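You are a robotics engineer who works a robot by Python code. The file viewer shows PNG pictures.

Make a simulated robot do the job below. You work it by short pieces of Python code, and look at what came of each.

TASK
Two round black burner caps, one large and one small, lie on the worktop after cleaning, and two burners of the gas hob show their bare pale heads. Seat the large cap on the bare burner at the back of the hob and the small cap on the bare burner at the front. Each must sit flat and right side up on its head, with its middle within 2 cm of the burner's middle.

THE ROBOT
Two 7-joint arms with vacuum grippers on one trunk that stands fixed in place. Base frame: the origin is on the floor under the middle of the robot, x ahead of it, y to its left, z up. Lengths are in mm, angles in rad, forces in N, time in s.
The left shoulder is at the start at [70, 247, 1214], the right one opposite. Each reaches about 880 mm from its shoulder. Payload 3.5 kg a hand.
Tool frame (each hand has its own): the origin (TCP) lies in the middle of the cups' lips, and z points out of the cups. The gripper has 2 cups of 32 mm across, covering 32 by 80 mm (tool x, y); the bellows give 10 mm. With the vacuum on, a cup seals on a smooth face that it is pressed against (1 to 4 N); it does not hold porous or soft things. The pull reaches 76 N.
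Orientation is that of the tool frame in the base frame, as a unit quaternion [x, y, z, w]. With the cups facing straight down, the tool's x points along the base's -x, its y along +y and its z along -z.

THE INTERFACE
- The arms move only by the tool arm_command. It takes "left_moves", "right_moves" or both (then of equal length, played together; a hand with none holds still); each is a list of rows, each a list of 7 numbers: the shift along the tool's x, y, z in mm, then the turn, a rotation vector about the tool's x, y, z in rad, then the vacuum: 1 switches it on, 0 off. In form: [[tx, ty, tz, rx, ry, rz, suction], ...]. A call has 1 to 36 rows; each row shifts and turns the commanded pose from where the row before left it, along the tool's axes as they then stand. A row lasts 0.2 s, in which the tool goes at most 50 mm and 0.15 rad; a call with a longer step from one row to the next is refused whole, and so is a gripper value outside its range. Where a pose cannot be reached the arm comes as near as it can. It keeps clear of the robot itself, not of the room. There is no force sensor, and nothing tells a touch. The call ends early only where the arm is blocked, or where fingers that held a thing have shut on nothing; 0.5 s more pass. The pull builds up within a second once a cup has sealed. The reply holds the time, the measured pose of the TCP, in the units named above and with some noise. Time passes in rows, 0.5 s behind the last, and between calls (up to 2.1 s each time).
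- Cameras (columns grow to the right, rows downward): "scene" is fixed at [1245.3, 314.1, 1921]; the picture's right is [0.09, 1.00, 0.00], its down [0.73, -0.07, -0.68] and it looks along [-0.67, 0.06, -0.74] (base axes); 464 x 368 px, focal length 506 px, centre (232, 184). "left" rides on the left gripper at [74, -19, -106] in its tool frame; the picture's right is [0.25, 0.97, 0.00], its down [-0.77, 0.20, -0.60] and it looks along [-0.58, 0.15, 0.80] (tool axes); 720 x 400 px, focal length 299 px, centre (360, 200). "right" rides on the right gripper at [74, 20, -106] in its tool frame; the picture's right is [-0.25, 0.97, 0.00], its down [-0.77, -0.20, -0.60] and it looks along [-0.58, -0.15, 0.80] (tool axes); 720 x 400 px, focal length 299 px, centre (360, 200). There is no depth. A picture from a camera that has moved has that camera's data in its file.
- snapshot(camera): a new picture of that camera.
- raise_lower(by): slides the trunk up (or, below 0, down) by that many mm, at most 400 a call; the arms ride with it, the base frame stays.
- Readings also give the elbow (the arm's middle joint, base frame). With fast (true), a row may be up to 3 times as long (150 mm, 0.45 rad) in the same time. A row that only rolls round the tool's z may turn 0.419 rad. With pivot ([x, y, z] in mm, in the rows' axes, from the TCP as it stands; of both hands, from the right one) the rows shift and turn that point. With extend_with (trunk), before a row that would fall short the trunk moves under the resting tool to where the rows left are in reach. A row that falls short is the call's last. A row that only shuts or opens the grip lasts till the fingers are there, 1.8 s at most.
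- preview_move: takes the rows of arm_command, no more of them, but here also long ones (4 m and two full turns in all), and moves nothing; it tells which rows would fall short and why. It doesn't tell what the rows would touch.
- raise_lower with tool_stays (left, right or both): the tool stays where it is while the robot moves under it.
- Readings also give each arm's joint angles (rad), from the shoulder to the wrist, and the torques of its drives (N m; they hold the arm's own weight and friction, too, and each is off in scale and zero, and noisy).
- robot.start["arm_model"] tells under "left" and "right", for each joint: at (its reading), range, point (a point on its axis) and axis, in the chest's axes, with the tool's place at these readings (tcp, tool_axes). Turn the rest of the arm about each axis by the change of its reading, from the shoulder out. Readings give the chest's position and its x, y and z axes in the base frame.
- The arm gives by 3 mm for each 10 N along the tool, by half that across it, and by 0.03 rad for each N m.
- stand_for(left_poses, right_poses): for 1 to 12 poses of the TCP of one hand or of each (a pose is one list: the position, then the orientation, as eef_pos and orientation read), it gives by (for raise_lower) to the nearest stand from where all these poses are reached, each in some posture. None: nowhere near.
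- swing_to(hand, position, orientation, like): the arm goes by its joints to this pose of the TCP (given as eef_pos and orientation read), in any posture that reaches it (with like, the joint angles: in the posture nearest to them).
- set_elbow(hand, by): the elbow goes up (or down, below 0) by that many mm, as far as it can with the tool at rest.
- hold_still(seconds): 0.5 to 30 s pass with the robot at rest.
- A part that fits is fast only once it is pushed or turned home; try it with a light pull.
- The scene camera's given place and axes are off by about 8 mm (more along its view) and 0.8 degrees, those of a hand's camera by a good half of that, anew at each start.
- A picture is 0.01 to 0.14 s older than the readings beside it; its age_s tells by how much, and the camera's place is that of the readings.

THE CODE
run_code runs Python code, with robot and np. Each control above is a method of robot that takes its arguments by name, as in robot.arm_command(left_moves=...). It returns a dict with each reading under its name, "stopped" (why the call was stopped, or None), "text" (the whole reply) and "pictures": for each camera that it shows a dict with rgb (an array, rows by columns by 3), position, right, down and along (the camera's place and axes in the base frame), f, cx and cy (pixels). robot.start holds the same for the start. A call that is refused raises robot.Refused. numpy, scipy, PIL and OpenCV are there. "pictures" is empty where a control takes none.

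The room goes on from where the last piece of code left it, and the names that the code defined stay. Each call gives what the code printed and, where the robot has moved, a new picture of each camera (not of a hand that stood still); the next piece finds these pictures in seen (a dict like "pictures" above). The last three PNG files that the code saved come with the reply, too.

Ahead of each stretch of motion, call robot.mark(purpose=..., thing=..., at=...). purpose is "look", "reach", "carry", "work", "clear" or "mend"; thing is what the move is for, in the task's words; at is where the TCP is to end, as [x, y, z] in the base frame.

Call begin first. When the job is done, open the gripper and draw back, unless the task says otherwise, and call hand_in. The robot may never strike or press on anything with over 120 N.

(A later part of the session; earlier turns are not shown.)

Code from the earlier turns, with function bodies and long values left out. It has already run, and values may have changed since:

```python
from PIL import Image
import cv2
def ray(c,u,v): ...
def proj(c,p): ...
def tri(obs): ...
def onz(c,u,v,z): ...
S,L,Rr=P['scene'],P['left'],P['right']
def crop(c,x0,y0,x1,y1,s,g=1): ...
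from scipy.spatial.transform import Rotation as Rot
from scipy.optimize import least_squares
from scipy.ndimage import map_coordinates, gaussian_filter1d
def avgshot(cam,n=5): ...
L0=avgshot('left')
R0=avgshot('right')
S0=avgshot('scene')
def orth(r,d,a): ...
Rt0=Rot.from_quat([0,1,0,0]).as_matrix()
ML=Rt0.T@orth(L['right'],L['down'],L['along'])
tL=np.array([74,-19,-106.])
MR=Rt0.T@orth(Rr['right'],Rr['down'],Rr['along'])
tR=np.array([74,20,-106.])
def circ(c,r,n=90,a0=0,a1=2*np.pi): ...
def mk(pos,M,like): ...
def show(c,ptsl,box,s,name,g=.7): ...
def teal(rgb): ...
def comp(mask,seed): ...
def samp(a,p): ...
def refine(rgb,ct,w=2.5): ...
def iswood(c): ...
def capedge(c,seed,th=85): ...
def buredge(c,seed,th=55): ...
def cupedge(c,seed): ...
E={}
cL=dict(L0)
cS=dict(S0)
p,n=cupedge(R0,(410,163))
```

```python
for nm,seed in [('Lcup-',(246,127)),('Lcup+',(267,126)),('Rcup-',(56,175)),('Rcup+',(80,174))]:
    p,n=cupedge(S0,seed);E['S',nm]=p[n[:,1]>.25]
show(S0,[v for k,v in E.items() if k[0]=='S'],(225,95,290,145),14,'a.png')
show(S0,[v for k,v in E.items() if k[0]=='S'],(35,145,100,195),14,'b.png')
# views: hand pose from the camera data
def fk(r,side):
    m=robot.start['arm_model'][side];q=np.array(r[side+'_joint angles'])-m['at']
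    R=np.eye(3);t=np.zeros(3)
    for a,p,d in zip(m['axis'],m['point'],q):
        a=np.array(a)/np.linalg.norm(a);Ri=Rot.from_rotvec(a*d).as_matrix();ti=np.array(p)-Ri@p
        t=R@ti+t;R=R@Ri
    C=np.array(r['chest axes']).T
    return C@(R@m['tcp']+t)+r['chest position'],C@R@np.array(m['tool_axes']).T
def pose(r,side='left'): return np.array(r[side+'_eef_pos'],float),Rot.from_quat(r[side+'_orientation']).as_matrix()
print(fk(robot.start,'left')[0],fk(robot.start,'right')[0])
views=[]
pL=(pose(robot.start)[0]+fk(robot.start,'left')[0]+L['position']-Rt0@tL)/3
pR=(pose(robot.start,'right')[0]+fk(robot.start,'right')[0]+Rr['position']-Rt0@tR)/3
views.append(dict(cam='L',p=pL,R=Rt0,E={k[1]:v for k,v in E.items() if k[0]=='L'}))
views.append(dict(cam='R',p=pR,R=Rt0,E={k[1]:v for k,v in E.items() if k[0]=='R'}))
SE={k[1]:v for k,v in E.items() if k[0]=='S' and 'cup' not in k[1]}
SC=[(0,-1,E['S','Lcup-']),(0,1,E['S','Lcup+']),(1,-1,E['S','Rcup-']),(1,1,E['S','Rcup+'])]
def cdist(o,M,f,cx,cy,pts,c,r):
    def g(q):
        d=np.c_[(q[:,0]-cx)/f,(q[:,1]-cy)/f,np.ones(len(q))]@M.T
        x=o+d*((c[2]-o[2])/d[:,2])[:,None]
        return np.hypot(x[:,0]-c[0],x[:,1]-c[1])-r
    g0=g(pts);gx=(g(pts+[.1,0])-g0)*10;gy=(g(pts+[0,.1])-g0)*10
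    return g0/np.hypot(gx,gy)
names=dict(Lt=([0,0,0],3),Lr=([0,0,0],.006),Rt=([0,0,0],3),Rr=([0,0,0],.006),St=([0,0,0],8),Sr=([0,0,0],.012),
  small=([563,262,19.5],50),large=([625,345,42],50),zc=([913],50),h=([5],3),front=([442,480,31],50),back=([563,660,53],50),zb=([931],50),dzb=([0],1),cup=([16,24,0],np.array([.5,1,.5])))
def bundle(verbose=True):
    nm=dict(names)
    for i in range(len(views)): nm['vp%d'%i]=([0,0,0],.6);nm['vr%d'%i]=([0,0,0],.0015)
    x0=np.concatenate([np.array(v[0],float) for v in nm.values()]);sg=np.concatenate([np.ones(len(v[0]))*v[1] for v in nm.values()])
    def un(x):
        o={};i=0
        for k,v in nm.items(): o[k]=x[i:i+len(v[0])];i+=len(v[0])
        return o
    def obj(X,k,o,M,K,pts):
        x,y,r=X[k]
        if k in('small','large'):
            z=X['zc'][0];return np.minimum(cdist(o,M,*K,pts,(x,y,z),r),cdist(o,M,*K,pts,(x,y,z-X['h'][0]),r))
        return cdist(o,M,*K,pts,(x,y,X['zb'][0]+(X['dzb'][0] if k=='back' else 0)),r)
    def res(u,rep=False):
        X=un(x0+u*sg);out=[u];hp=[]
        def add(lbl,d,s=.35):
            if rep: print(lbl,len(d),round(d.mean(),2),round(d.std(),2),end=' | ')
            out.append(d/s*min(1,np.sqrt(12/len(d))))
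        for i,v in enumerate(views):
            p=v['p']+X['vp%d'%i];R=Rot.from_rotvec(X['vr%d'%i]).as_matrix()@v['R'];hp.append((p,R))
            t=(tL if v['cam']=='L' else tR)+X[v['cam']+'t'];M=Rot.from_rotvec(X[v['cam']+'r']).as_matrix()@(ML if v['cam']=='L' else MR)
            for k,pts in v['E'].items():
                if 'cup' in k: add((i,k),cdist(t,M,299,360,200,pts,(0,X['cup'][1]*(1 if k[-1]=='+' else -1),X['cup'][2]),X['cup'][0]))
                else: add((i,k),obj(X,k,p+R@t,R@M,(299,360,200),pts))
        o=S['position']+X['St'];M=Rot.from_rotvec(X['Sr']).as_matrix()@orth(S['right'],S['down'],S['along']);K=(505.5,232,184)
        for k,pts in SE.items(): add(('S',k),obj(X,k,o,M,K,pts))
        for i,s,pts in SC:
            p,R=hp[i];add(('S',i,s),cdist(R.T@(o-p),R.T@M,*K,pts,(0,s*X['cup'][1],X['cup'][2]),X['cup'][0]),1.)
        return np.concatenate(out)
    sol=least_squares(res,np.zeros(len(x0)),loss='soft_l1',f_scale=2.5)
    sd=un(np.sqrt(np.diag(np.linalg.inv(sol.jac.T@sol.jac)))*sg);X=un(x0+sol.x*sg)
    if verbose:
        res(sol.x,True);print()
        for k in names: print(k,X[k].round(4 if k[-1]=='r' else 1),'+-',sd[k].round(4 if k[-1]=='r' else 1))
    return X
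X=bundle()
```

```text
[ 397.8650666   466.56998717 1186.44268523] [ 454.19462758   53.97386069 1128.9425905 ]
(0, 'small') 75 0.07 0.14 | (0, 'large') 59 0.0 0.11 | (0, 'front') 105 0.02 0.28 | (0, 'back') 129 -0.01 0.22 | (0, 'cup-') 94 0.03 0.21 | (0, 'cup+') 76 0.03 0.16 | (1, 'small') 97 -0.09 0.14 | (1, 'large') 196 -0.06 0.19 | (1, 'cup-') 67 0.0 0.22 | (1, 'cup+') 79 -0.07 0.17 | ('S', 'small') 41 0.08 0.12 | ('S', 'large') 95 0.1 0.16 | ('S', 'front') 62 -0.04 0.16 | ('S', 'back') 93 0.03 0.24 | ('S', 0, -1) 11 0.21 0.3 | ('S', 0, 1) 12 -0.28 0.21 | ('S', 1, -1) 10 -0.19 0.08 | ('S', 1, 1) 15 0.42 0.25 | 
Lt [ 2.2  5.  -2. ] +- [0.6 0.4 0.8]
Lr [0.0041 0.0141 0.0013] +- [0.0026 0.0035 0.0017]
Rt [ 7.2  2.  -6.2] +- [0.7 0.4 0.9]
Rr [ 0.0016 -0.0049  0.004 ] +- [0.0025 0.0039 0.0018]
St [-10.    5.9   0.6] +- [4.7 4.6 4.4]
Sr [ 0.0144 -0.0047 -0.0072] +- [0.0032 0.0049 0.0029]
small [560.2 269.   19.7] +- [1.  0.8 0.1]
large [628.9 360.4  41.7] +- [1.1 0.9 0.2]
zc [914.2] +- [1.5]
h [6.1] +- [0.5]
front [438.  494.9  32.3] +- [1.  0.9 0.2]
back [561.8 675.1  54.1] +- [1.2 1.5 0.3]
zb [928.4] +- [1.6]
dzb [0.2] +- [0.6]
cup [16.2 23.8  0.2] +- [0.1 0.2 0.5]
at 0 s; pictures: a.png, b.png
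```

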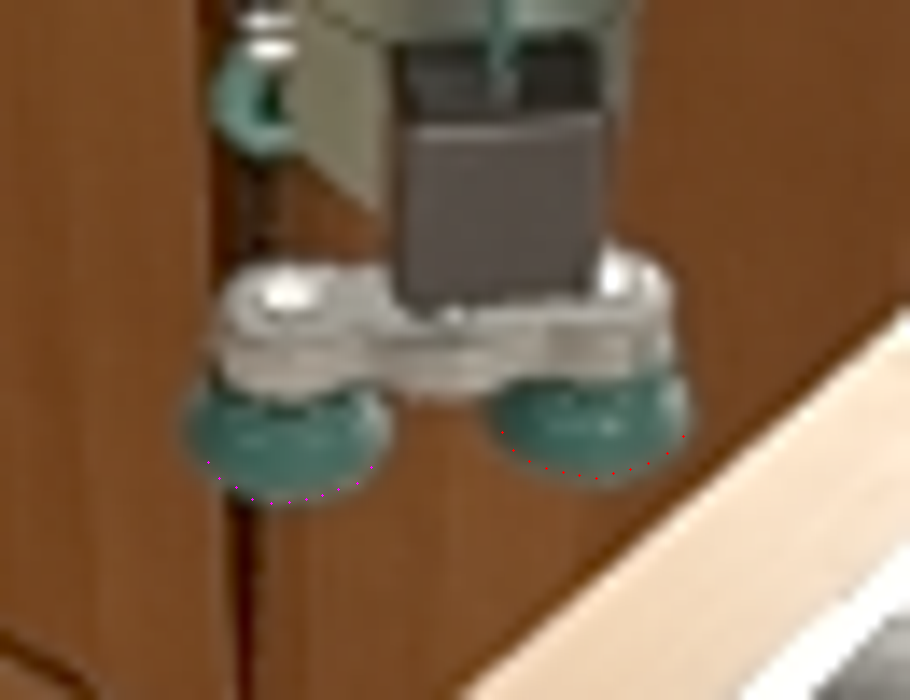

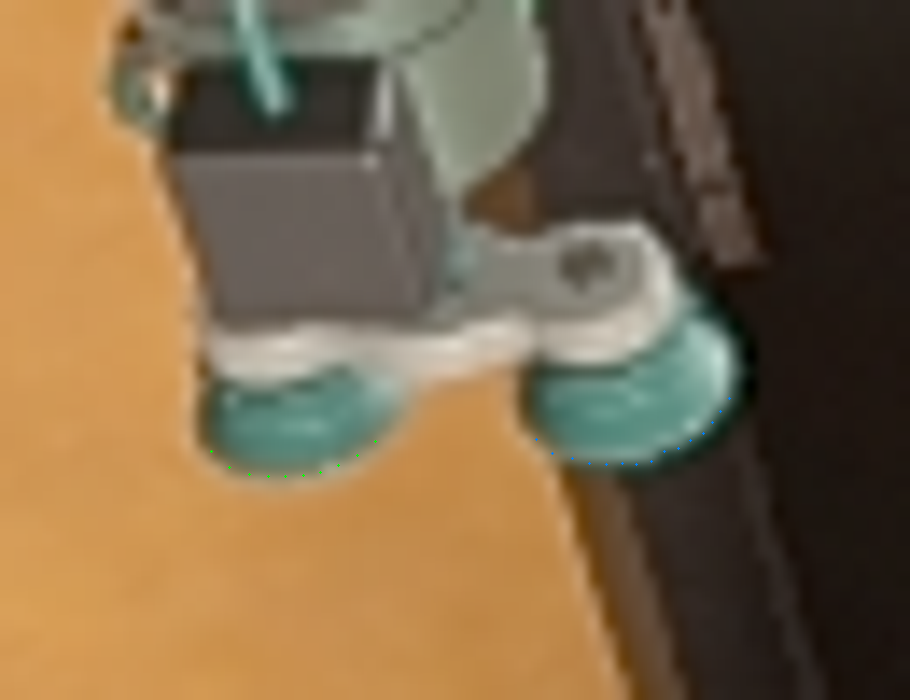

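```python
from scipy.interpolate import BSpline
cmd=dict(p=pL.copy(),R=Rt0.copy())
def path(ctrl,n):
    ctrl=np.array(ctrl,float);k=min(3,len(ctrl)-1)
    kn=np.r_[[0]*k,np.linspace(0,1,len(ctrl)-k+1),[1]*k]
    c=BSpline(kn,ctrl,k)(np.linspace(0,1,400));s=np.r_[0,np.cumsum(np.linalg.norm(np.diff(c,axis=0),axis=1))]
    u=np.linspace(0,1,n+1)[1:];e=u*u*(3-2*u)
    return np.stack([np.interp(e*s[-1],s,c[:,i]) for i in range(3)],1),e
def rows(ctrl,n,suc,R1=None):
    p,R=cmd['p'].copy(),cmd['R'].copy();pts,e=path([p]+list(ctrl),n)
    rv=Rot.from_matrix(R.T@R1).as_rotvec() if R1 is not None else np.zeros(3);out=[];e0=0
    for q,ei in zip(pts,e):
        d=rv*(ei-e0);out.append([*map(float,R.T@(q-p)),*map(float,d),suc]);p=q;R=R@Rot.from_rotvec(d).as_matrix();e0=ei
    return out,p,R
def go(ctrl,n,suc,R1=None,pre=[],post=[]):
    o,p,R=rows(ctrl,n,suc,R1);r=robot.arm_command(left_moves=pre+o+post);cmd['p'],cmd['R']=p,R
    print(r['text']);print('stopped',r['stopped'],'cmd',p.round(1),'fk',fk(r,'left')[0].round(1));return r
wp=[pL,[629,360,975],[629,360,911],[629,360,990],[562,675,990],[562,675,932],[562,675,990],[560,293,975],[560,293,911],[560,293,980],[438,519,980],[438,519,932],[430,500,1100]]
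pv=[[*map(float,Rt0.T@(np.array(b)-a)),0,0,0,0] for a,b in zip(map(np.array,wp[:-1]),wp[1:])]
print(robot.preview_move(left_moves=pv)['text'])
```

```text
every row is in reach
at 0 s; pictures: scene
```

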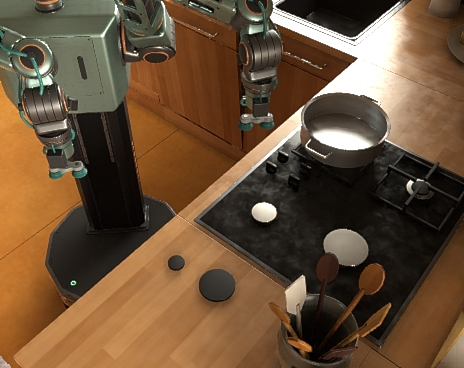

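```python
robot.mark(purpose="reach",thing="large burner cap",at=[629,360,912])
r=go([[629,360.4,1040],[629,360.4,960]],12,0)
```

```text
time: 2.9
left_eef_pos: [630.8, 362.5, 960.3]
left_orientation: [-0.001, 1.0, 0.0, -0.001]
left_joint angles: [2.011, -0.052, -0.6, 1.293, -0.733, -0.656, 0.264]
left_joint torques: [25.51, -1.46, -4.33, -4.9, -0.05, 0.22, 0.0]
left_elbow: [402.2, 244.2, 1344.2]
right_eef_pos: [454.8, 54.3, 1130.3]
right_orientation: [0.0, 1.0, 0.0, -0.001]
right_joint angles: [2.367, -0.084, 1.122, 1.634, 0.984, -0.759, 0.197]
right_joint torques: [14.44, 4.09, 5.98, -4.05, -0.02, -0.2, 0.01]
right_elbow: [328.8, -189.2, 1457.4]
left joints allow a turn about the tool's z of: [3.665, -4.014]
trunk travel left (down, up): [-709.0, 131.0]
chest position: [-0.5, 0.2, 1213.9]
chest axes: [[1.0, 0.0, -0.0002], [0.0, 1.0, -0.0001], [0.0002, 0.0001, 1.0]]
stopped None cmd [629.  360.4 960. ] fk [630.1 361.9 959.7]
at 3 s; pictures: scene, left
```

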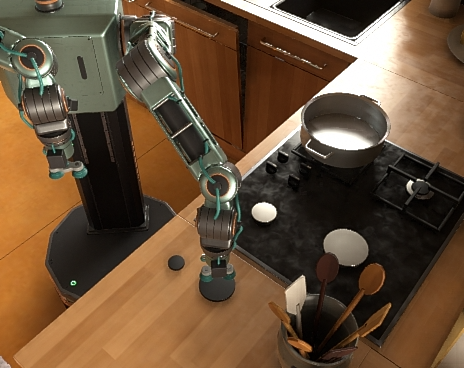

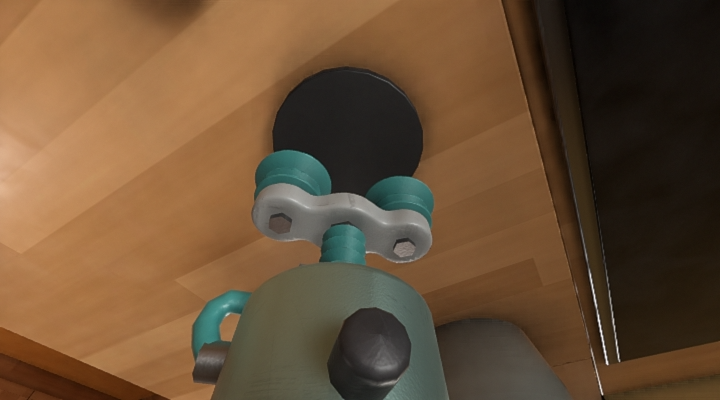

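```python
def handpose(c,r):
    R=orth(c['right'],c['down'],c['along'])@ML.T;p=c['position']-R@tL
    print('cam pose',p.round(1),'read',pose(r)[0],'fk',fk(r,'left')[0].round(1),Rot.from_matrix(R@Rt0.T).as_rotvec().round(4))
    return (p+pose(r)[0]+fk(r,'left')[0])/3,R
L1=seen['left'];p1,R1=handpose(L1,r)
e=capedge(L1,(348,110),75);e=e[e[:,1]<150]
views.append(dict(cam='L',p=p1,R=R1,E={'large':e}))
X=bundle()
def calcam(p,R,c): return mk(p+R@(tL+X['Lt']),R@Rot.from_rotvec(X['Lr']).as_matrix()@ML,c)
cc=calcam(p1+X['vp2'],Rot.from_rotvec(X['vr2']).as_matrix()@R1,L1)
print(p1,X['vp2'])
show(L1,[e,proj(cc,circ([*X['large'][:2],X['zc'][0]],X['large'][2]))],(240,50,460,230),6,'a.png',.6)
```

```text
cam pose [628.4 361.2 958.9] read [630.8 362.5 960.3] fk [630.1 361.9 959.7] [-0.0017  0.0024 -0.0001]
(0, 'small') 75 0.07 0.14 | (0, 'large') 59 0.02 0.1 | (0, 'front') 105 0.02 0.28 | (0, 'back') 129 -0.0 0.23 | (0, 'cup-') 94 0.03 0.22 | (0, 'cup+') 76 0.04 0.16 | (1, 'small') 97 -0.09 0.15 | (1, 'large') 196 -0.09 0.2 | (1, 'cup-') 67 0.01 0.23 | (1, 'cup+') 79 -0.07 0.17 | (2, 'large') 211 0.01 0.37 | ('S', 'small') 41 0.08 0.12 | ('S', 'large') 95 0.07 0.17 | ('S', 'front') 62 -0.03 0.16 | ('S', 'back') 93 0.03 0.25 | ('S', 0, -1) 11 0.22 0.3 | ('S', 0, 1) 12 -0.26 0.21 | ('S', 1, -1) 10 -0.22 0.07 | ('S', 1, 1) 15 0.39 0.26 | 
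Lt [ 2.4  5.1 -1.8] +- [0.5 0.3 0.8]
Lr [0.0048 0.0119 0.0015] +- [0.0022 0.0027 0.0016]
Rt [ 7.4  1.9 -6. ] +- [0.6 0.4 0.8]
Rr [ 0.0007 -0.0072  0.0038] +- [0.0022 0.0032 0.0016]
St [-9.6  6.9 -0.6] +- [4.5 4.5 4. ]
Sr [ 0.0137 -0.0036 -0.0066] +- [0.0031 0.0048 0.0028]
small [560.5 269.   19.6] +- [0.6 0.5 0.1]
large [629.2 360.4  41.7] +- [0.7 0.5 0.2]
zc [915.5] +- [1.2]
h [6.2] +- [0.4]
front [438.4 494.6  32.2] +- [0.7 0.6 0.2]
back [562.  674.4  54. ] +- [0.9 1.  0.2]
zb [929.5] +- [1.3]
dzb [0.2] +- [0.6]
cup [16.2 23.8  0.2] +- [0.1 0.1 0.5]
[629.7672403  361.86133783 959.62637488] [-0.09064493 -0.09597041 -0.32405771]
at 3 s; pictures: a.png
```

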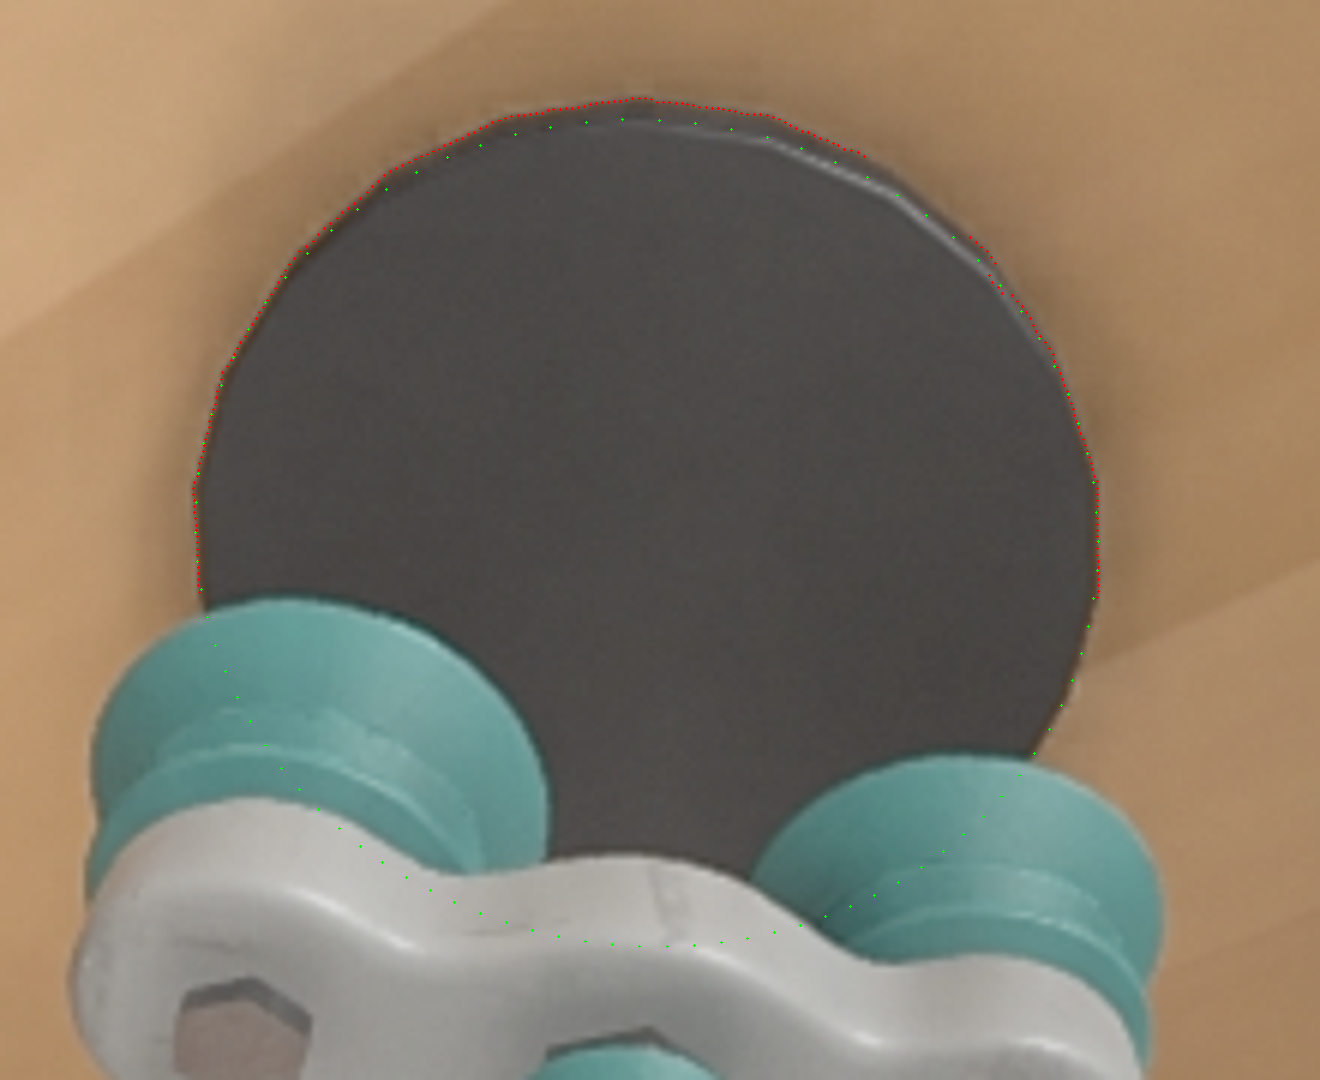

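```python
cmd['p']=np.array([629.7,361.7,959.5])
o,p,R=rows([[629.2,360.4,912]],5,0)
o[-1][6]=1;o[-2][6]=1
r=robot.arm_command(left_moves=o+[[0,0,0,0,0,0,1]]*2);cmd['p']=p
print(r['text'],r['stopped'],fk(r,'left')[0])
```

```text
time: 4.3
left_eef_pos: [630.1, 361.9, 918.0]
left_orientation: [0.0, 1.0, 0.0, 0.001]
left_joint angles: [1.93, -0.047, -0.585, 1.271, -0.696, -0.6, 0.253]
left_joint torques: [-24.0, 1.68, 9.41, 13.87, -0.7, 0.0, 0.05]
left_elbow: [415.2, 246.8, 1315.1]
right_eef_pos: [454.3, 53.6, 1129.9]
right_orientation: [0.0, 1.0, 0.0, -0.001]
right_joint angles: [2.367, -0.084, 1.122, 1.635, 0.984, -0.757, 0.197]
right_joint torques: [14.33, 4.57, 5.96, -4.25, -0.02, -0.21, -0.02]
right_elbow: [328.8, -189.2, 1457.4]
left joints allow a turn about the tool's z of: [3.665, -4.014]
trunk travel left (down, up): [-709.0, 131.0]
chest position: [-0.5, -1.0, 1214.8]
chest axes: [[1.0, 0.0001, 0.0008], [-0.0001, 1.0, 0.0005], [-0.0008, -0.0005, 1.0]] None [628.85404701 360.41387791 918.296607  ]
at 4 s; pictures: scene, left
```

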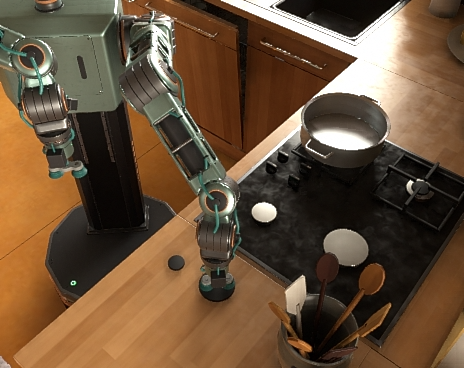

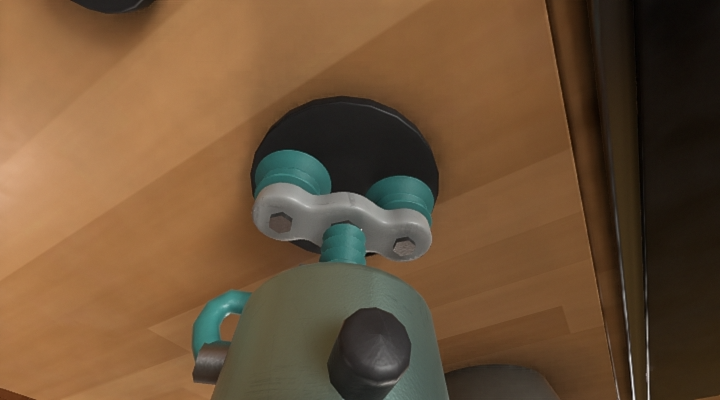

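```python
def jac(r,side='left'):
    m=robot.start['arm_model'][side];q=np.array(r[side+'_joint angles'])-m['at']
    R=np.eye(3);t=np.zeros(3);A=[]
    for a,p,d in zip(m['axis'],m['point'],q):
        a=np.array(a)/np.linalg.norm(a);A.append((R@a,R@p+t));Ri=Rot.from_rotvec(a*d).as_matrix();ti=np.array(p)-Ri@p
        t=R@ti+t;R=R@Ri
    e=R@m['tcp']+t
    return np.array([np.cross(a,(e-p)/1000) for a,p in A])
dt=np.array(r['left_joint torques'])-[25.51,-1.46,-4.33,-4.9,-0.05,0.22,0.0]
J=jac(r);print(J.round(3),dt,np.linalg.lstsq(J,dt,rcond=None)[0])
print(np.round(o,2))
L2=seen['left'];p2,R2=handpose(L2,r)
e=capedge(L2,(348,130),70);e=e[e[:,1]<185]
tc=tL+X['Lt'];Mc=Rot.from_rotvec(X['Lr']).as_matrix()@ML
def inhand(e,rad,h=6.2,x0=(0,0,0)):
    f=lambda x:np.minimum(cdist(tc,Mc,299,360,200,e,x,rad),cdist(tc,Mc,299,360,200,e,x+[0,0,h],rad))
    s=least_squares(f,np.array(x0,float),loss='soft_l1',f_scale=.5);return s.x.round(1),s.fun.std().round(2)
print(inhand(e,41.7))
show(L2,[e],(230,80,460,270),6,'a.png',.6)
```

```text
[[ 0.297 -0.     0.559]
 [-0.107  0.419 -0.04 ]
 [ 0.026 -0.474 -0.133]
 [-0.393  0.052 -0.197]
 [ 0.059  0.227  0.   ]
 [ 0.184 -0.048 -0.   ]
 [ 0.    -0.    -0.   ]] [-49.51   3.14  13.74  18.77  -0.65  -0.22   0.05] [ -3.6834047   -3.22127246 -87.10812837]
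[[ 0.05 -0.14  4.94  0.    0.    0.    0.  ]
 [ 0.12 -0.32 11.78  0.    0.    0.    0.  ]
 [ 0.15 -0.38 14.06  0.    0.    0.    0.  ]
 [ 0.12 -0.32 11.78  0.    0.    0.    1.  ]
 [ 0.05 -0.14  4.94  0.    0.    0.    1.  ]]
cam pose [627.6 359.7 918.1] read [630.1 361.9 918. ] fk [628.9 360.4 918.3] [ 0.0035 -0.0004  0.001 ]
(array([-0.9, -0.8,  2.2]), np.float64(0.28))
at 4 s; pictures: a.png
```

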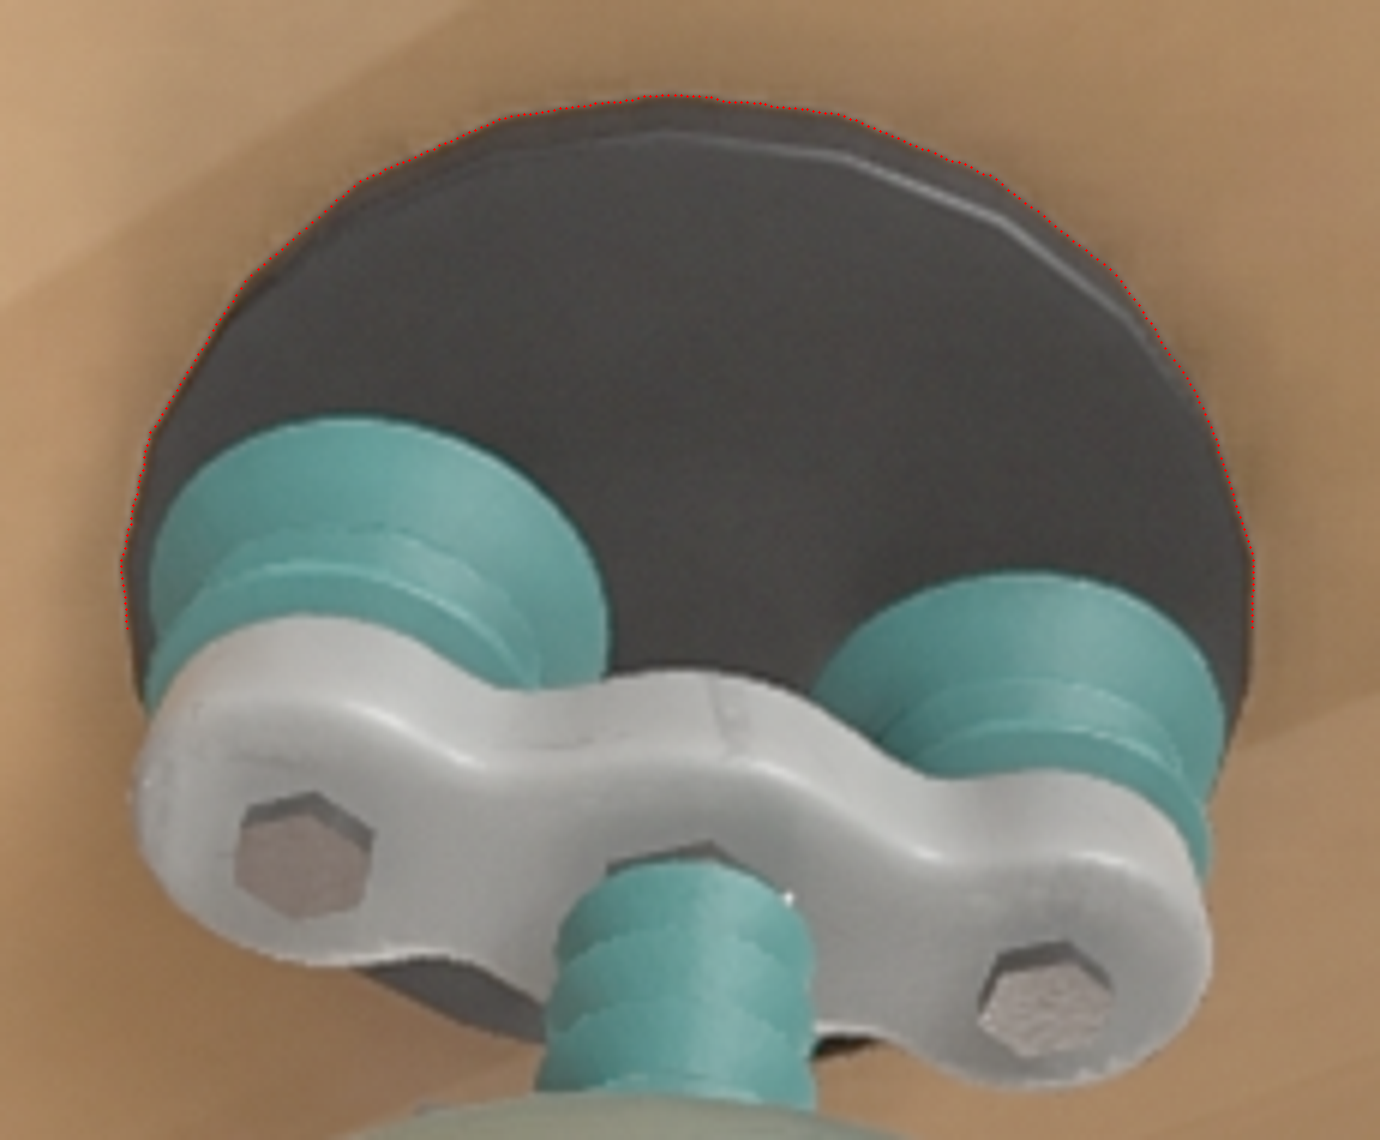

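```python
robot.mark(purpose="carry",thing="large burner cap",at=[562,675,939])
r=go([[629.2,360.4,955],[624,385,972]],5,1)
L3=r['pictures']['left'] if 'left' in r['pictures'] else None
```

```text
time: 5.7
left_eef_pos: [624.9, 385.4, 974.0]
left_orientation: [-0.001, 1.0, -0.001, 0.0]
left_joint angles: [2.039, -0.017, -0.62, 1.306, -0.738, -0.675, 0.218]
left_joint torques: [-17.17, 2.51, 6.45, 10.55, -0.02, 0.1, 0.06]
left_elbow: [401.4, 260.2, 1353.2]
right_eef_pos: [456.3, 54.3, 1129.9]
right_orientation: [0.0, 1.0, 0.0, -0.002]
right_joint angles: [2.367, -0.086, 1.122, 1.634, 0.984, -0.759, 0.195]
right_joint torques: [14.51, 4.57, 5.94, -4.12, 0.01, -0.12, 0.02]
right_elbow: [328.8, -189.2, 1457.4]
left joints allow a turn about the tool's z of: [3.665, -4.014]
trunk travel left (down, up): [-709.0, 131.0]
chest position: [0.9, 0.0, 1213.6]
chest axes: [[1.0, 0.0, -0.0002], [0.0, 1.0, -0.0001], [0.0002, 0.0001, 1.0]]
stopped None cmd [624. 385. 972.] fk [624.8 384.9 973. ]
at 6 s; pictures: scene, left
```

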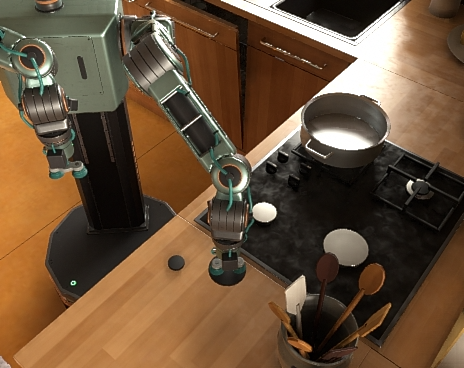

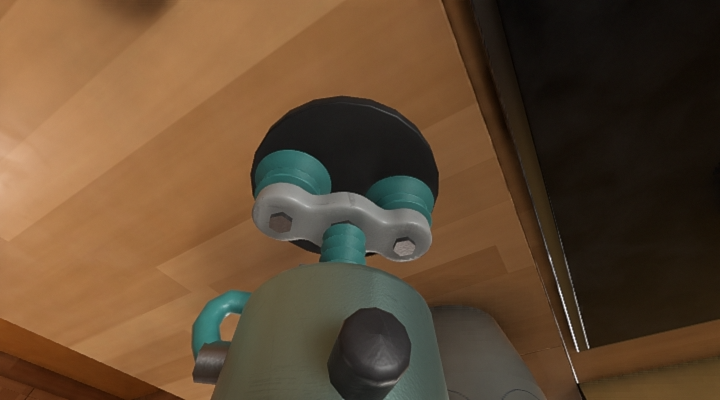

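```python
o1,p,R=rows([[600,500,990],[561,675,990],[561,675,975],[561,675,936]],14,1)
print(np.round(np.cumsum(np.array(o1)[:,:3]@Rt0.T,0)+cmd['p']))
r=go([[600,500,990],[561,675,990],[561,675,975],[561,675,936]],14,1)
```

```text
[[623. 390. 973.]
 [620. 403. 975.]
 [616. 423. 977.]
 [610. 449. 981.]
 [604. 480. 984.]
 [597. 513. 986.]
 [589. 548. 988.]
 [582. 582. 988.]
 [574. 616. 987.]
 [567. 646. 985.]
 [562. 669. 974.]
 [561. 675. 955.]
 [561. 675. 941.]
 [561. 675. 936.]]
time: 8.8
left_eef_pos: [559.3, 675.4, 938.6]
left_orientation: [0.0, 1.0, 0.0, 0.0]
left_joint angles: [1.789, 0.667, -0.552, 0.634, -0.785, -0.976, -0.063]
left_joint torques: [-18.21, 4.23, 1.44, 15.92, -0.33, -0.13, -0.02]
left_elbow: [340.9, 480.4, 1248.0]
right_eef_pos: [454.4, 54.6, 1130.2]
right_orientation: [0.0, 1.0, 0.001, -0.001]
right_joint angles: [2.367, -0.084, 1.122, 1.635, 0.984, -0.759, 0.197]
right_joint torques: [14.08, 4.16, 5.88, -3.97, -0.06, -0.1, 0.01]
right_elbow: [328.8, -189.2, 1457.4]
left joints allow a turn about the tool's z of: [3.142, -4.712]
trunk travel left (down, up): [-709.0, 131.0]
chest position: [0.1, -0.7, 1214.0]
chest axes: [[1.0, 0.0, 0.0004], [0.0, 1.0, 0.0007], [-0.0004, -0.0007, 1.0]]
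stopped None cmd [561. 675. 936.] fk [559.3 675.2 938.1]
at 9 s; pictures: scene, left
```

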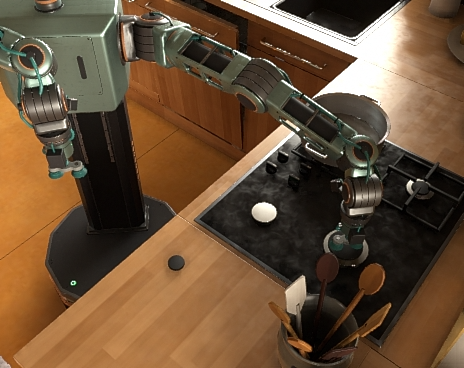

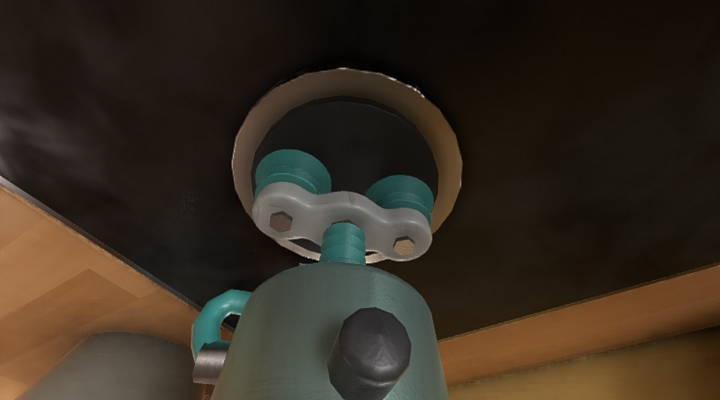

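```python
L4=seen['left'];p4,R4=handpose(L4,r)
def radial(c,cam,cen,rad,w=8,sign=-1,n=120,ch=0):
    a=c['rgb'].astype(float);q=proj(cam,circ(cen,rad,n));nn=proj(cam,circ(cen,rad+1,n))-q;nn/=np.linalg.norm(nn,axis=1)[:,None]
    s=np.arange(-w,w+.01,.25);pr=samp(a,q[:,None]+nn[:,None]*s[None,:,None])[...,ch]
    g=sign*gaussian_filter1d(pr,2.5,axis=1,order=1);k=g.argmax(1)
    return q+nn*s[k][:,None],g.max(1)*4
ct=mk(tc,Mc,L4)
e,g=radial(L4,ct,(-2,-.5,9),54);e=e[(g>10)&(e[:,1]<205)]
s=least_squares(lambda x:cdist(tc,Mc,299,360,200,e,x,54.),[0,0,9.],loss='soft_l1',f_scale=.5);print('burner in tool',s.x,s.fun.std())
eb=e
show(L4,[e,proj(ct,circ(s.x,54))],(215,50,480,280),5,'a.png',.6)
```

```text
cam pose [558.  673.6 939.6] read [559.3 675.4 938.6] fk [559.3 675.2 938.1] [ 0.0022  0.0013 -0.0002]
burner in tool [-3.67486009  0.62882036 11.1812434 ] 0.481396015887289
at 9 s; pictures: a.png
```

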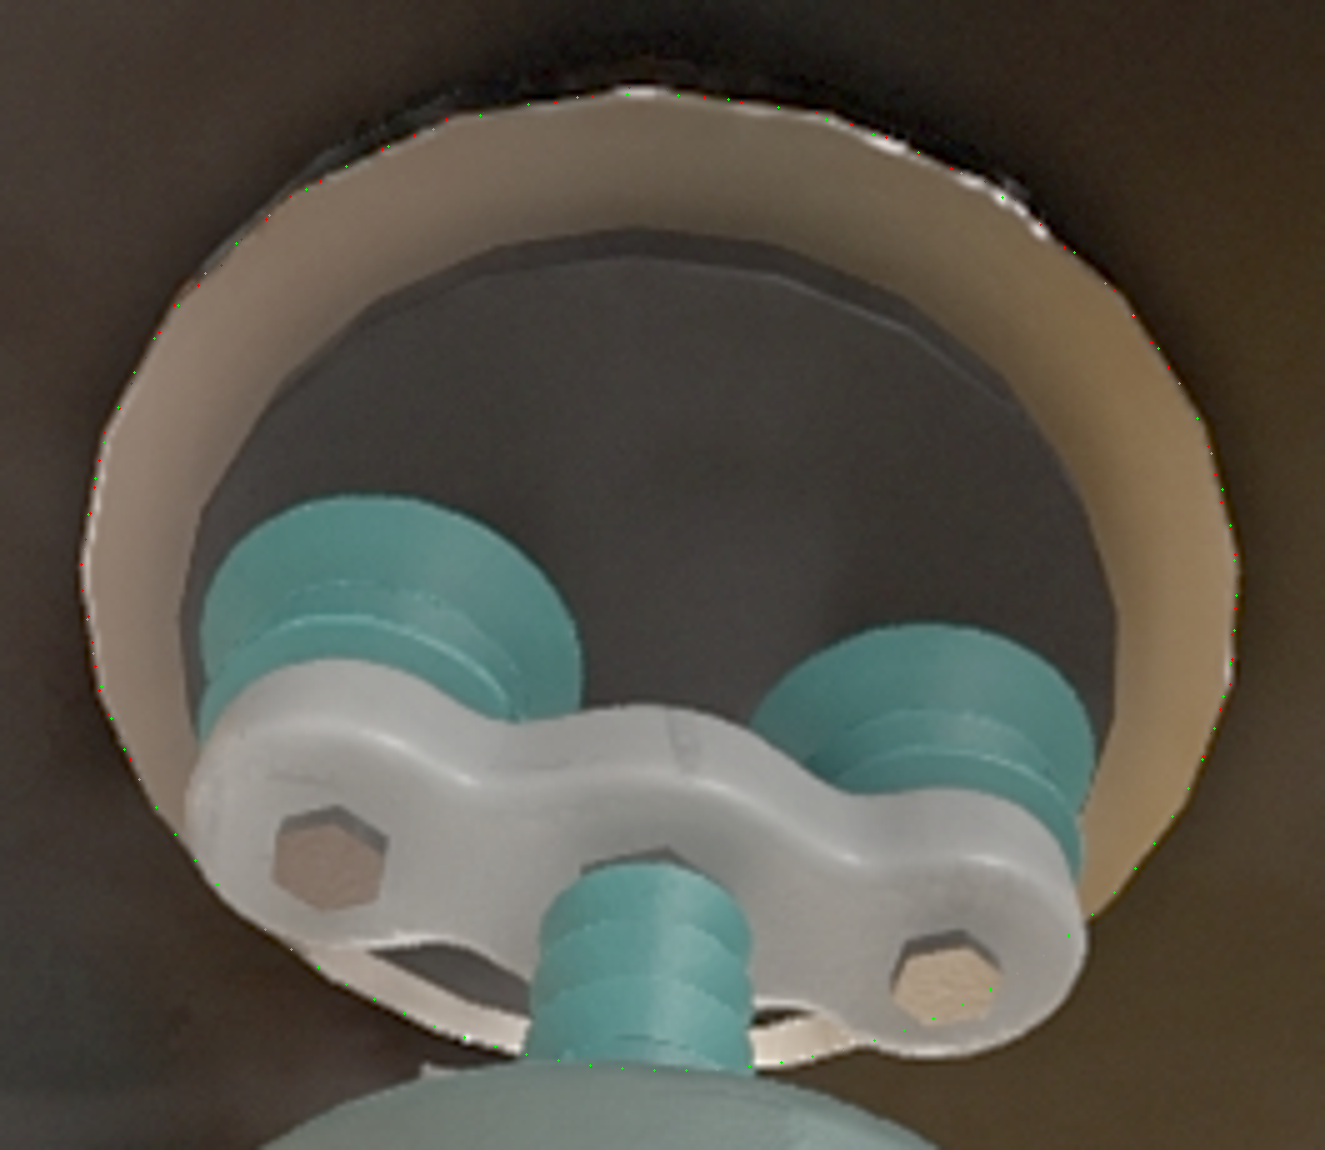

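```python
robot.mark(purpose="clear",thing="large burner cap",at=[561,650,995])
r=go([[561,675,980],[561,650,995]],5,0,pre=[[0,0,0,0,0,0,0]]*3)
```

```text
time: 11.2
left_eef_pos: [561.7, 649.4, 997.0]
left_orientation: [-0.001, 1.0, 0.0, 0.001]
left_joint angles: [1.977, 0.546, -0.721, 0.845, -0.852, -0.927, -0.026]
left_joint torques: [21.1, -5.1, -1.99, -6.87, -0.06, 0.03, -0.01]
left_elbow: [349.3, 452.3, 1307.6]
right_eef_pos: [455.2, 54.0, 1128.9]
right_orientation: [0.0, 1.0, 0.0, -0.002]
right_joint angles: [2.367, -0.086, 1.122, 1.634, 0.984, -0.759, 0.197]
right_joint torques: [14.5, 4.88, 6.07, -3.94, -0.07, -0.08, 0.01]
right_elbow: [325.4, -186.6, 1457.7]
left joints allow a turn about the tool's z of: [3.491, -4.887]
trunk travel left (down, up): [-709.0, 131.0]
chest position: [-0.4, 0.5, 1214.1]
chest axes: [[1.0, 0.0, -0.0002], [0.0, 1.0, -0.0001], [0.0002, 0.0001, 1.0]]
stopped None cmd [561. 650. 995.] fk [560.3 648.8 996.7]
at 11 s; pictures: scene, left
```

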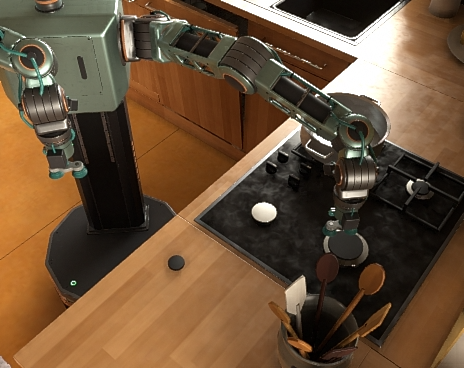

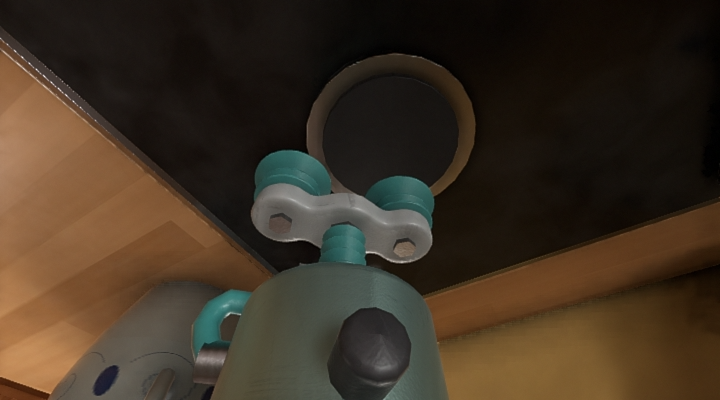

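```python
robot.mark(purpose="reach",thing="small burner cap",at=[560.5,293,916])
r=go([[561,450,995],[560.5,293,990],[560.5,293,950]],13,0)
L5=r['pictures'].get('left') or robot.snapshot(camera='left')['pictures']['left']
p5,R5=handpose(L5,r)
ct=mk(tc,Mc,L5);cen=R5.T@(np.array([560.5,269,915.5])-p5);print(cen)
e=capedge(L5,proj(ct,cen+[8,0,0]),75);e=e[e[:,1]<148]
print(inhand(e,19.6,x0=cen))
show(L5,[e,proj(ct,circ(cen,19.6))],(230,70,400,220),7,'a.png',.6)
```

```text
time: 14.2
left_eef_pos: [559.8, 293.4, 950.1]
left_orientation: [-0.001, 1.0, 0.0, -0.001]
left_joint angles: [2.168, -0.211, -0.463, 1.702, -0.56, -0.473, 0.169]
left_joint torques: [23.13, 0.01, -4.45, -3.7, -0.12, 0.25, -0.06]
left_elbow: [378.6, 184.1, 1390.4]
right_eef_pos: [455.4, 54.1, 1128.7]
right_orientation: [0.0, 1.0, 0.0, -0.002]
right_joint angles: [2.367, -0.084, 1.122, 1.635, 0.984, -0.759, 0.197]
right_joint torques: [14.8, 4.81, 6.07, -4.25, 0.03, -0.23, -0.02]
right_elbow: [329.0, -190.9, 1458.2]
left joints allow a turn about the tool's z of: [1.222, -3.491]
trunk travel left (down, up): [-709.0, 131.0]
chest position: [-0.2, 0.7, 1214.1]
chest axes: [[1.0, 0.0, -0.0003], [0.0, 1.0, -0.0002], [0.0003, 0.0002, 1.0]]
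stopped None cmd [560.5 293.  950. ] fk [558.9 293.7 951.2]
cam pose [557.1 291.3 950. ] read [559.8 293.4 950.1] fk [558.9 293.7 951.2] [ 0.0014  0.0032 -0.0002]
[ -2.02473322 -23.85971236  34.89163665]
(array([ -1.3, -23.3,  32.5]), np.float64(0.15))
at 14 s; pictures: scene, left, a.png
```

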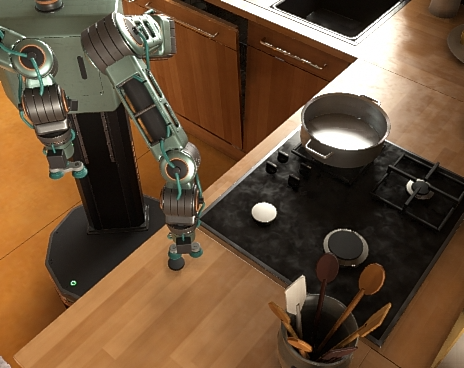

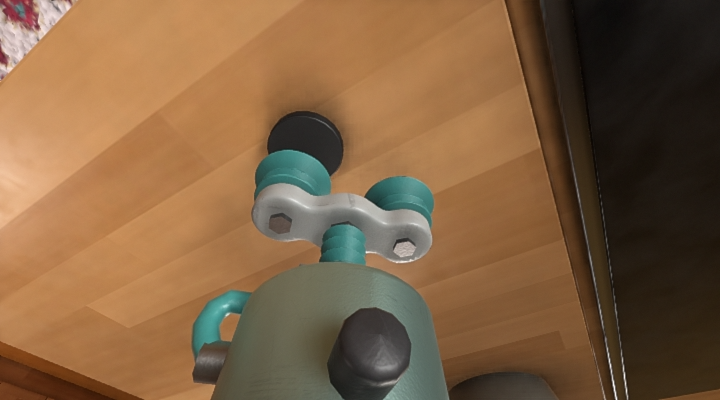

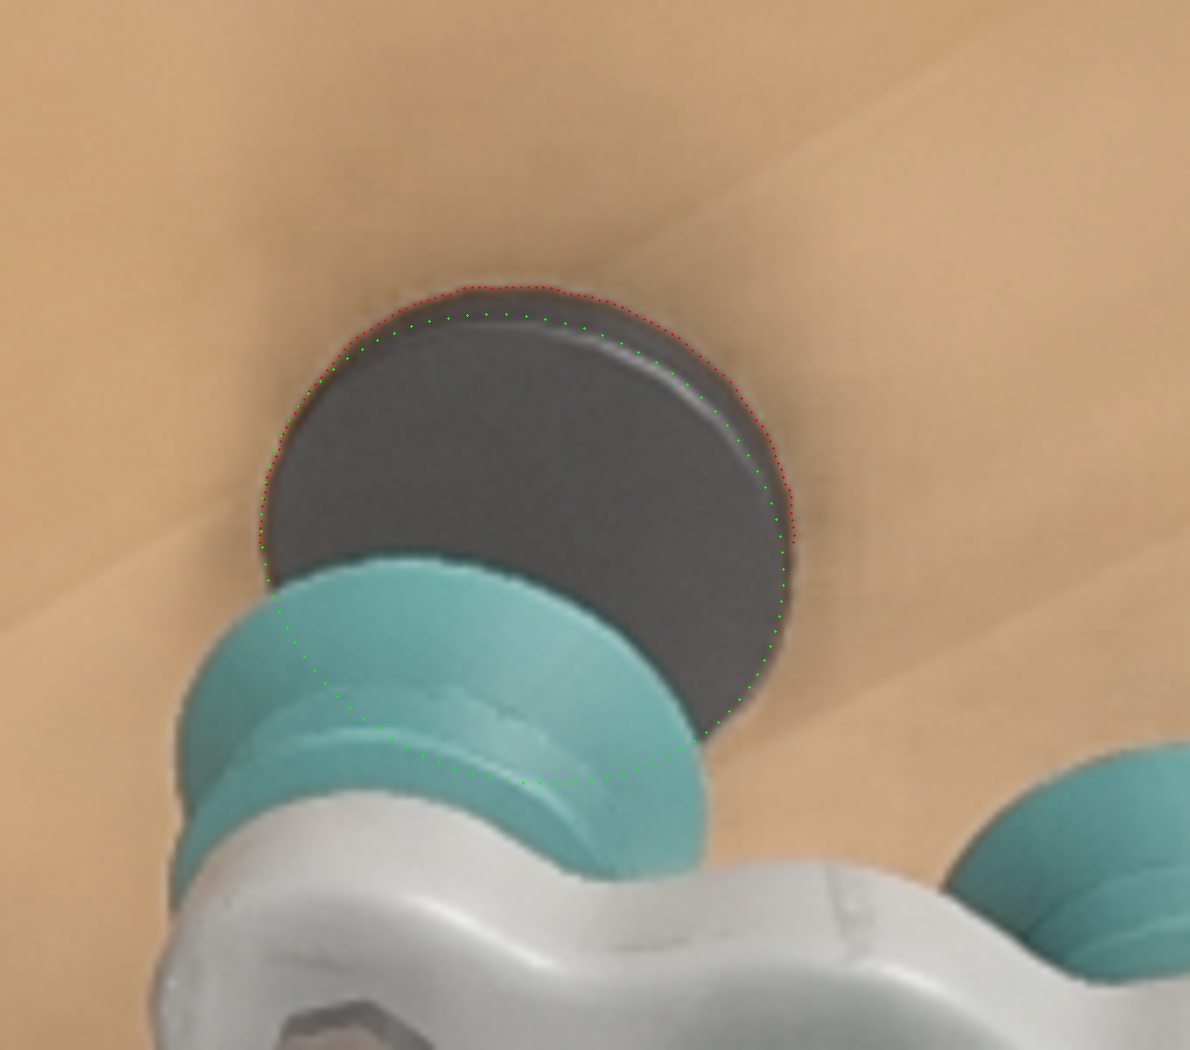

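```python
o,p,R=rows([[561.8,293.2,914.5]],5,0)
o[-1][6]=1;o[-2][6]=1
r=robot.arm_command(left_moves=o+[[0,0,0,0,0,0,1]]*2);cmd['p']=p
print(r['text'],r['stopped'],fk(r,'left')[0])
L6=robot.snapshot(camera='left')['pictures']['left']
show(L6,[proj(ct,circ([0,-24,2.2],19.6))],(230,110,400,240),7,'a.png',.6)
```

```text
time: 15.6
left_eef_pos: [561.3, 292.7, 918.5]
left_orientation: [0.002, 1.0, -0.013, 0.001]
left_joint angles: [2.094, -0.178, -0.447, 1.669, -0.552, -0.424, 0.161]
left_joint torques: [0.78, 0.65, 2.37, 3.37, 0.69, 0.22, 0.03]
left_elbow: [389.1, 197.6, 1367.8]
right_eef_pos: [454.8, 54.6, 1129.9]
right_orientation: [0.0, 1.0, 0.0, -0.001]
right_joint angles: [2.367, -0.084, 1.122, 1.635, 0.983, -0.759, 0.197]
right_joint torques: [14.62, 4.6, 5.98, -4.2, 0.04, -0.24, -0.01]
right_elbow: [329.0, -190.9, 1458.2]
left joints allow a turn about the tool's z of: [1.396, -3.491]
trunk travel left (down, up): [-709.0, 131.0]
chest position: [-0.4, -0.8, 1215.3]
chest axes: [[1.0, 0.0001, 0.0006], [-0.0001, 1.0, 0.0002], [-0.0006, -0.0002, 1.0]] None [560.44771393 292.35867085 919.21775217]
at 16 s; pictures: scene, left, a.png
```

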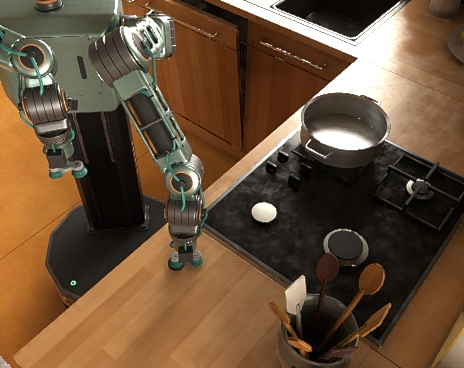

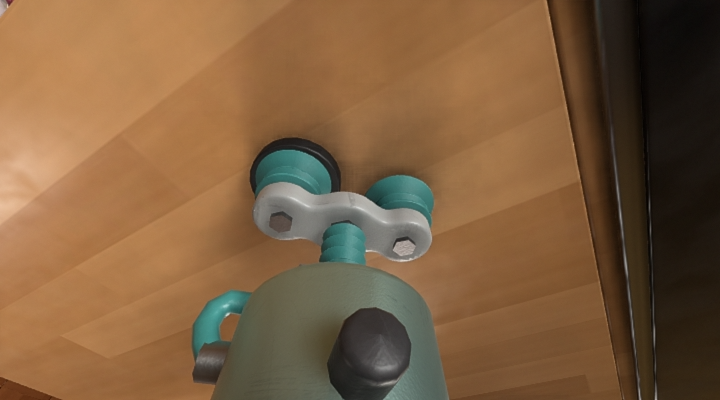

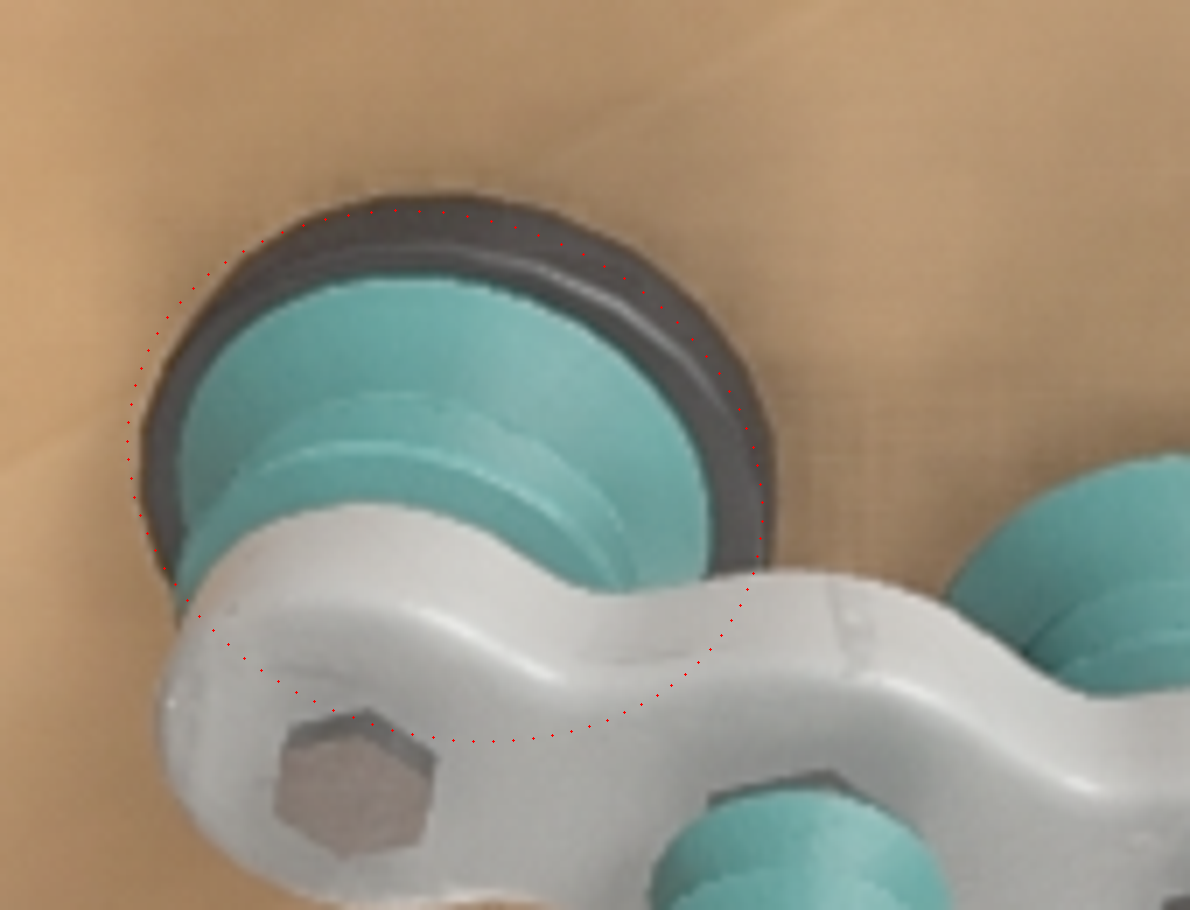

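```python
robot.mark(purpose="carry",thing="small burner cap",at=[437.5,518,939])
ctrl=[[561.8,293.2,965],[555,305,990],[438,518.3,995],[438,518.3,975],[438,518.3,936.5]]
o1,p,R=rows(ctrl,14,1);print(robot.preview_move(left_moves=o1)['text'])
r=go(ctrl,14,1)
L7=robot.snapshot(camera='left')['pictures']['left']
show(L7,[proj(ct,circ([-1.5,-23.5,10],32.2))],(210,90,420,250),6,'a.png',.6)
```

```text
every row is in reach
time: 18.9
left_eef_pos: [436.3, 517.6, 938.0]
left_orientation: [0.002, 1.0, -0.005, 0.002]
left_joint angles: [2.15, 0.187, -0.81, 1.827, -0.625, -0.367, -0.391]
left_joint torques: [4.72, -0.04, 1.61, 1.89, 0.69, 0.49, 0.03]
left_elbow: [373.2, 334.9, 1386.5]
right_eef_pos: [455.2, 54.5, 1129.9]
right_orientation: [0.0, 1.0, 0.0, -0.001]
right_joint angles: [2.368, -0.086, 1.124, 1.634, 0.984, -0.761, 0.195]
right_joint torques: [15.03, 4.39, 6.09, -4.4, 0.05, -0.22, -0.03]
right_elbow: [329.7, -187.2, 1458.9]
left joints allow a turn about the tool's z of: [2.793, -3.84]
trunk travel left (down, up): [-709.0, 131.0]
chest position: [0.2, -0.4, 1214.4]
chest axes: [[1.0, 0.0001, 0.0002], [-0.0001, 1.0, 0.0002], [-0.0002, -0.0002, 1.0]]
stopped None cmd [438.  518.3 936.5] fk [437.4 517.2 939. ]
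at 19 s; pictures: scene, left, a.png
```

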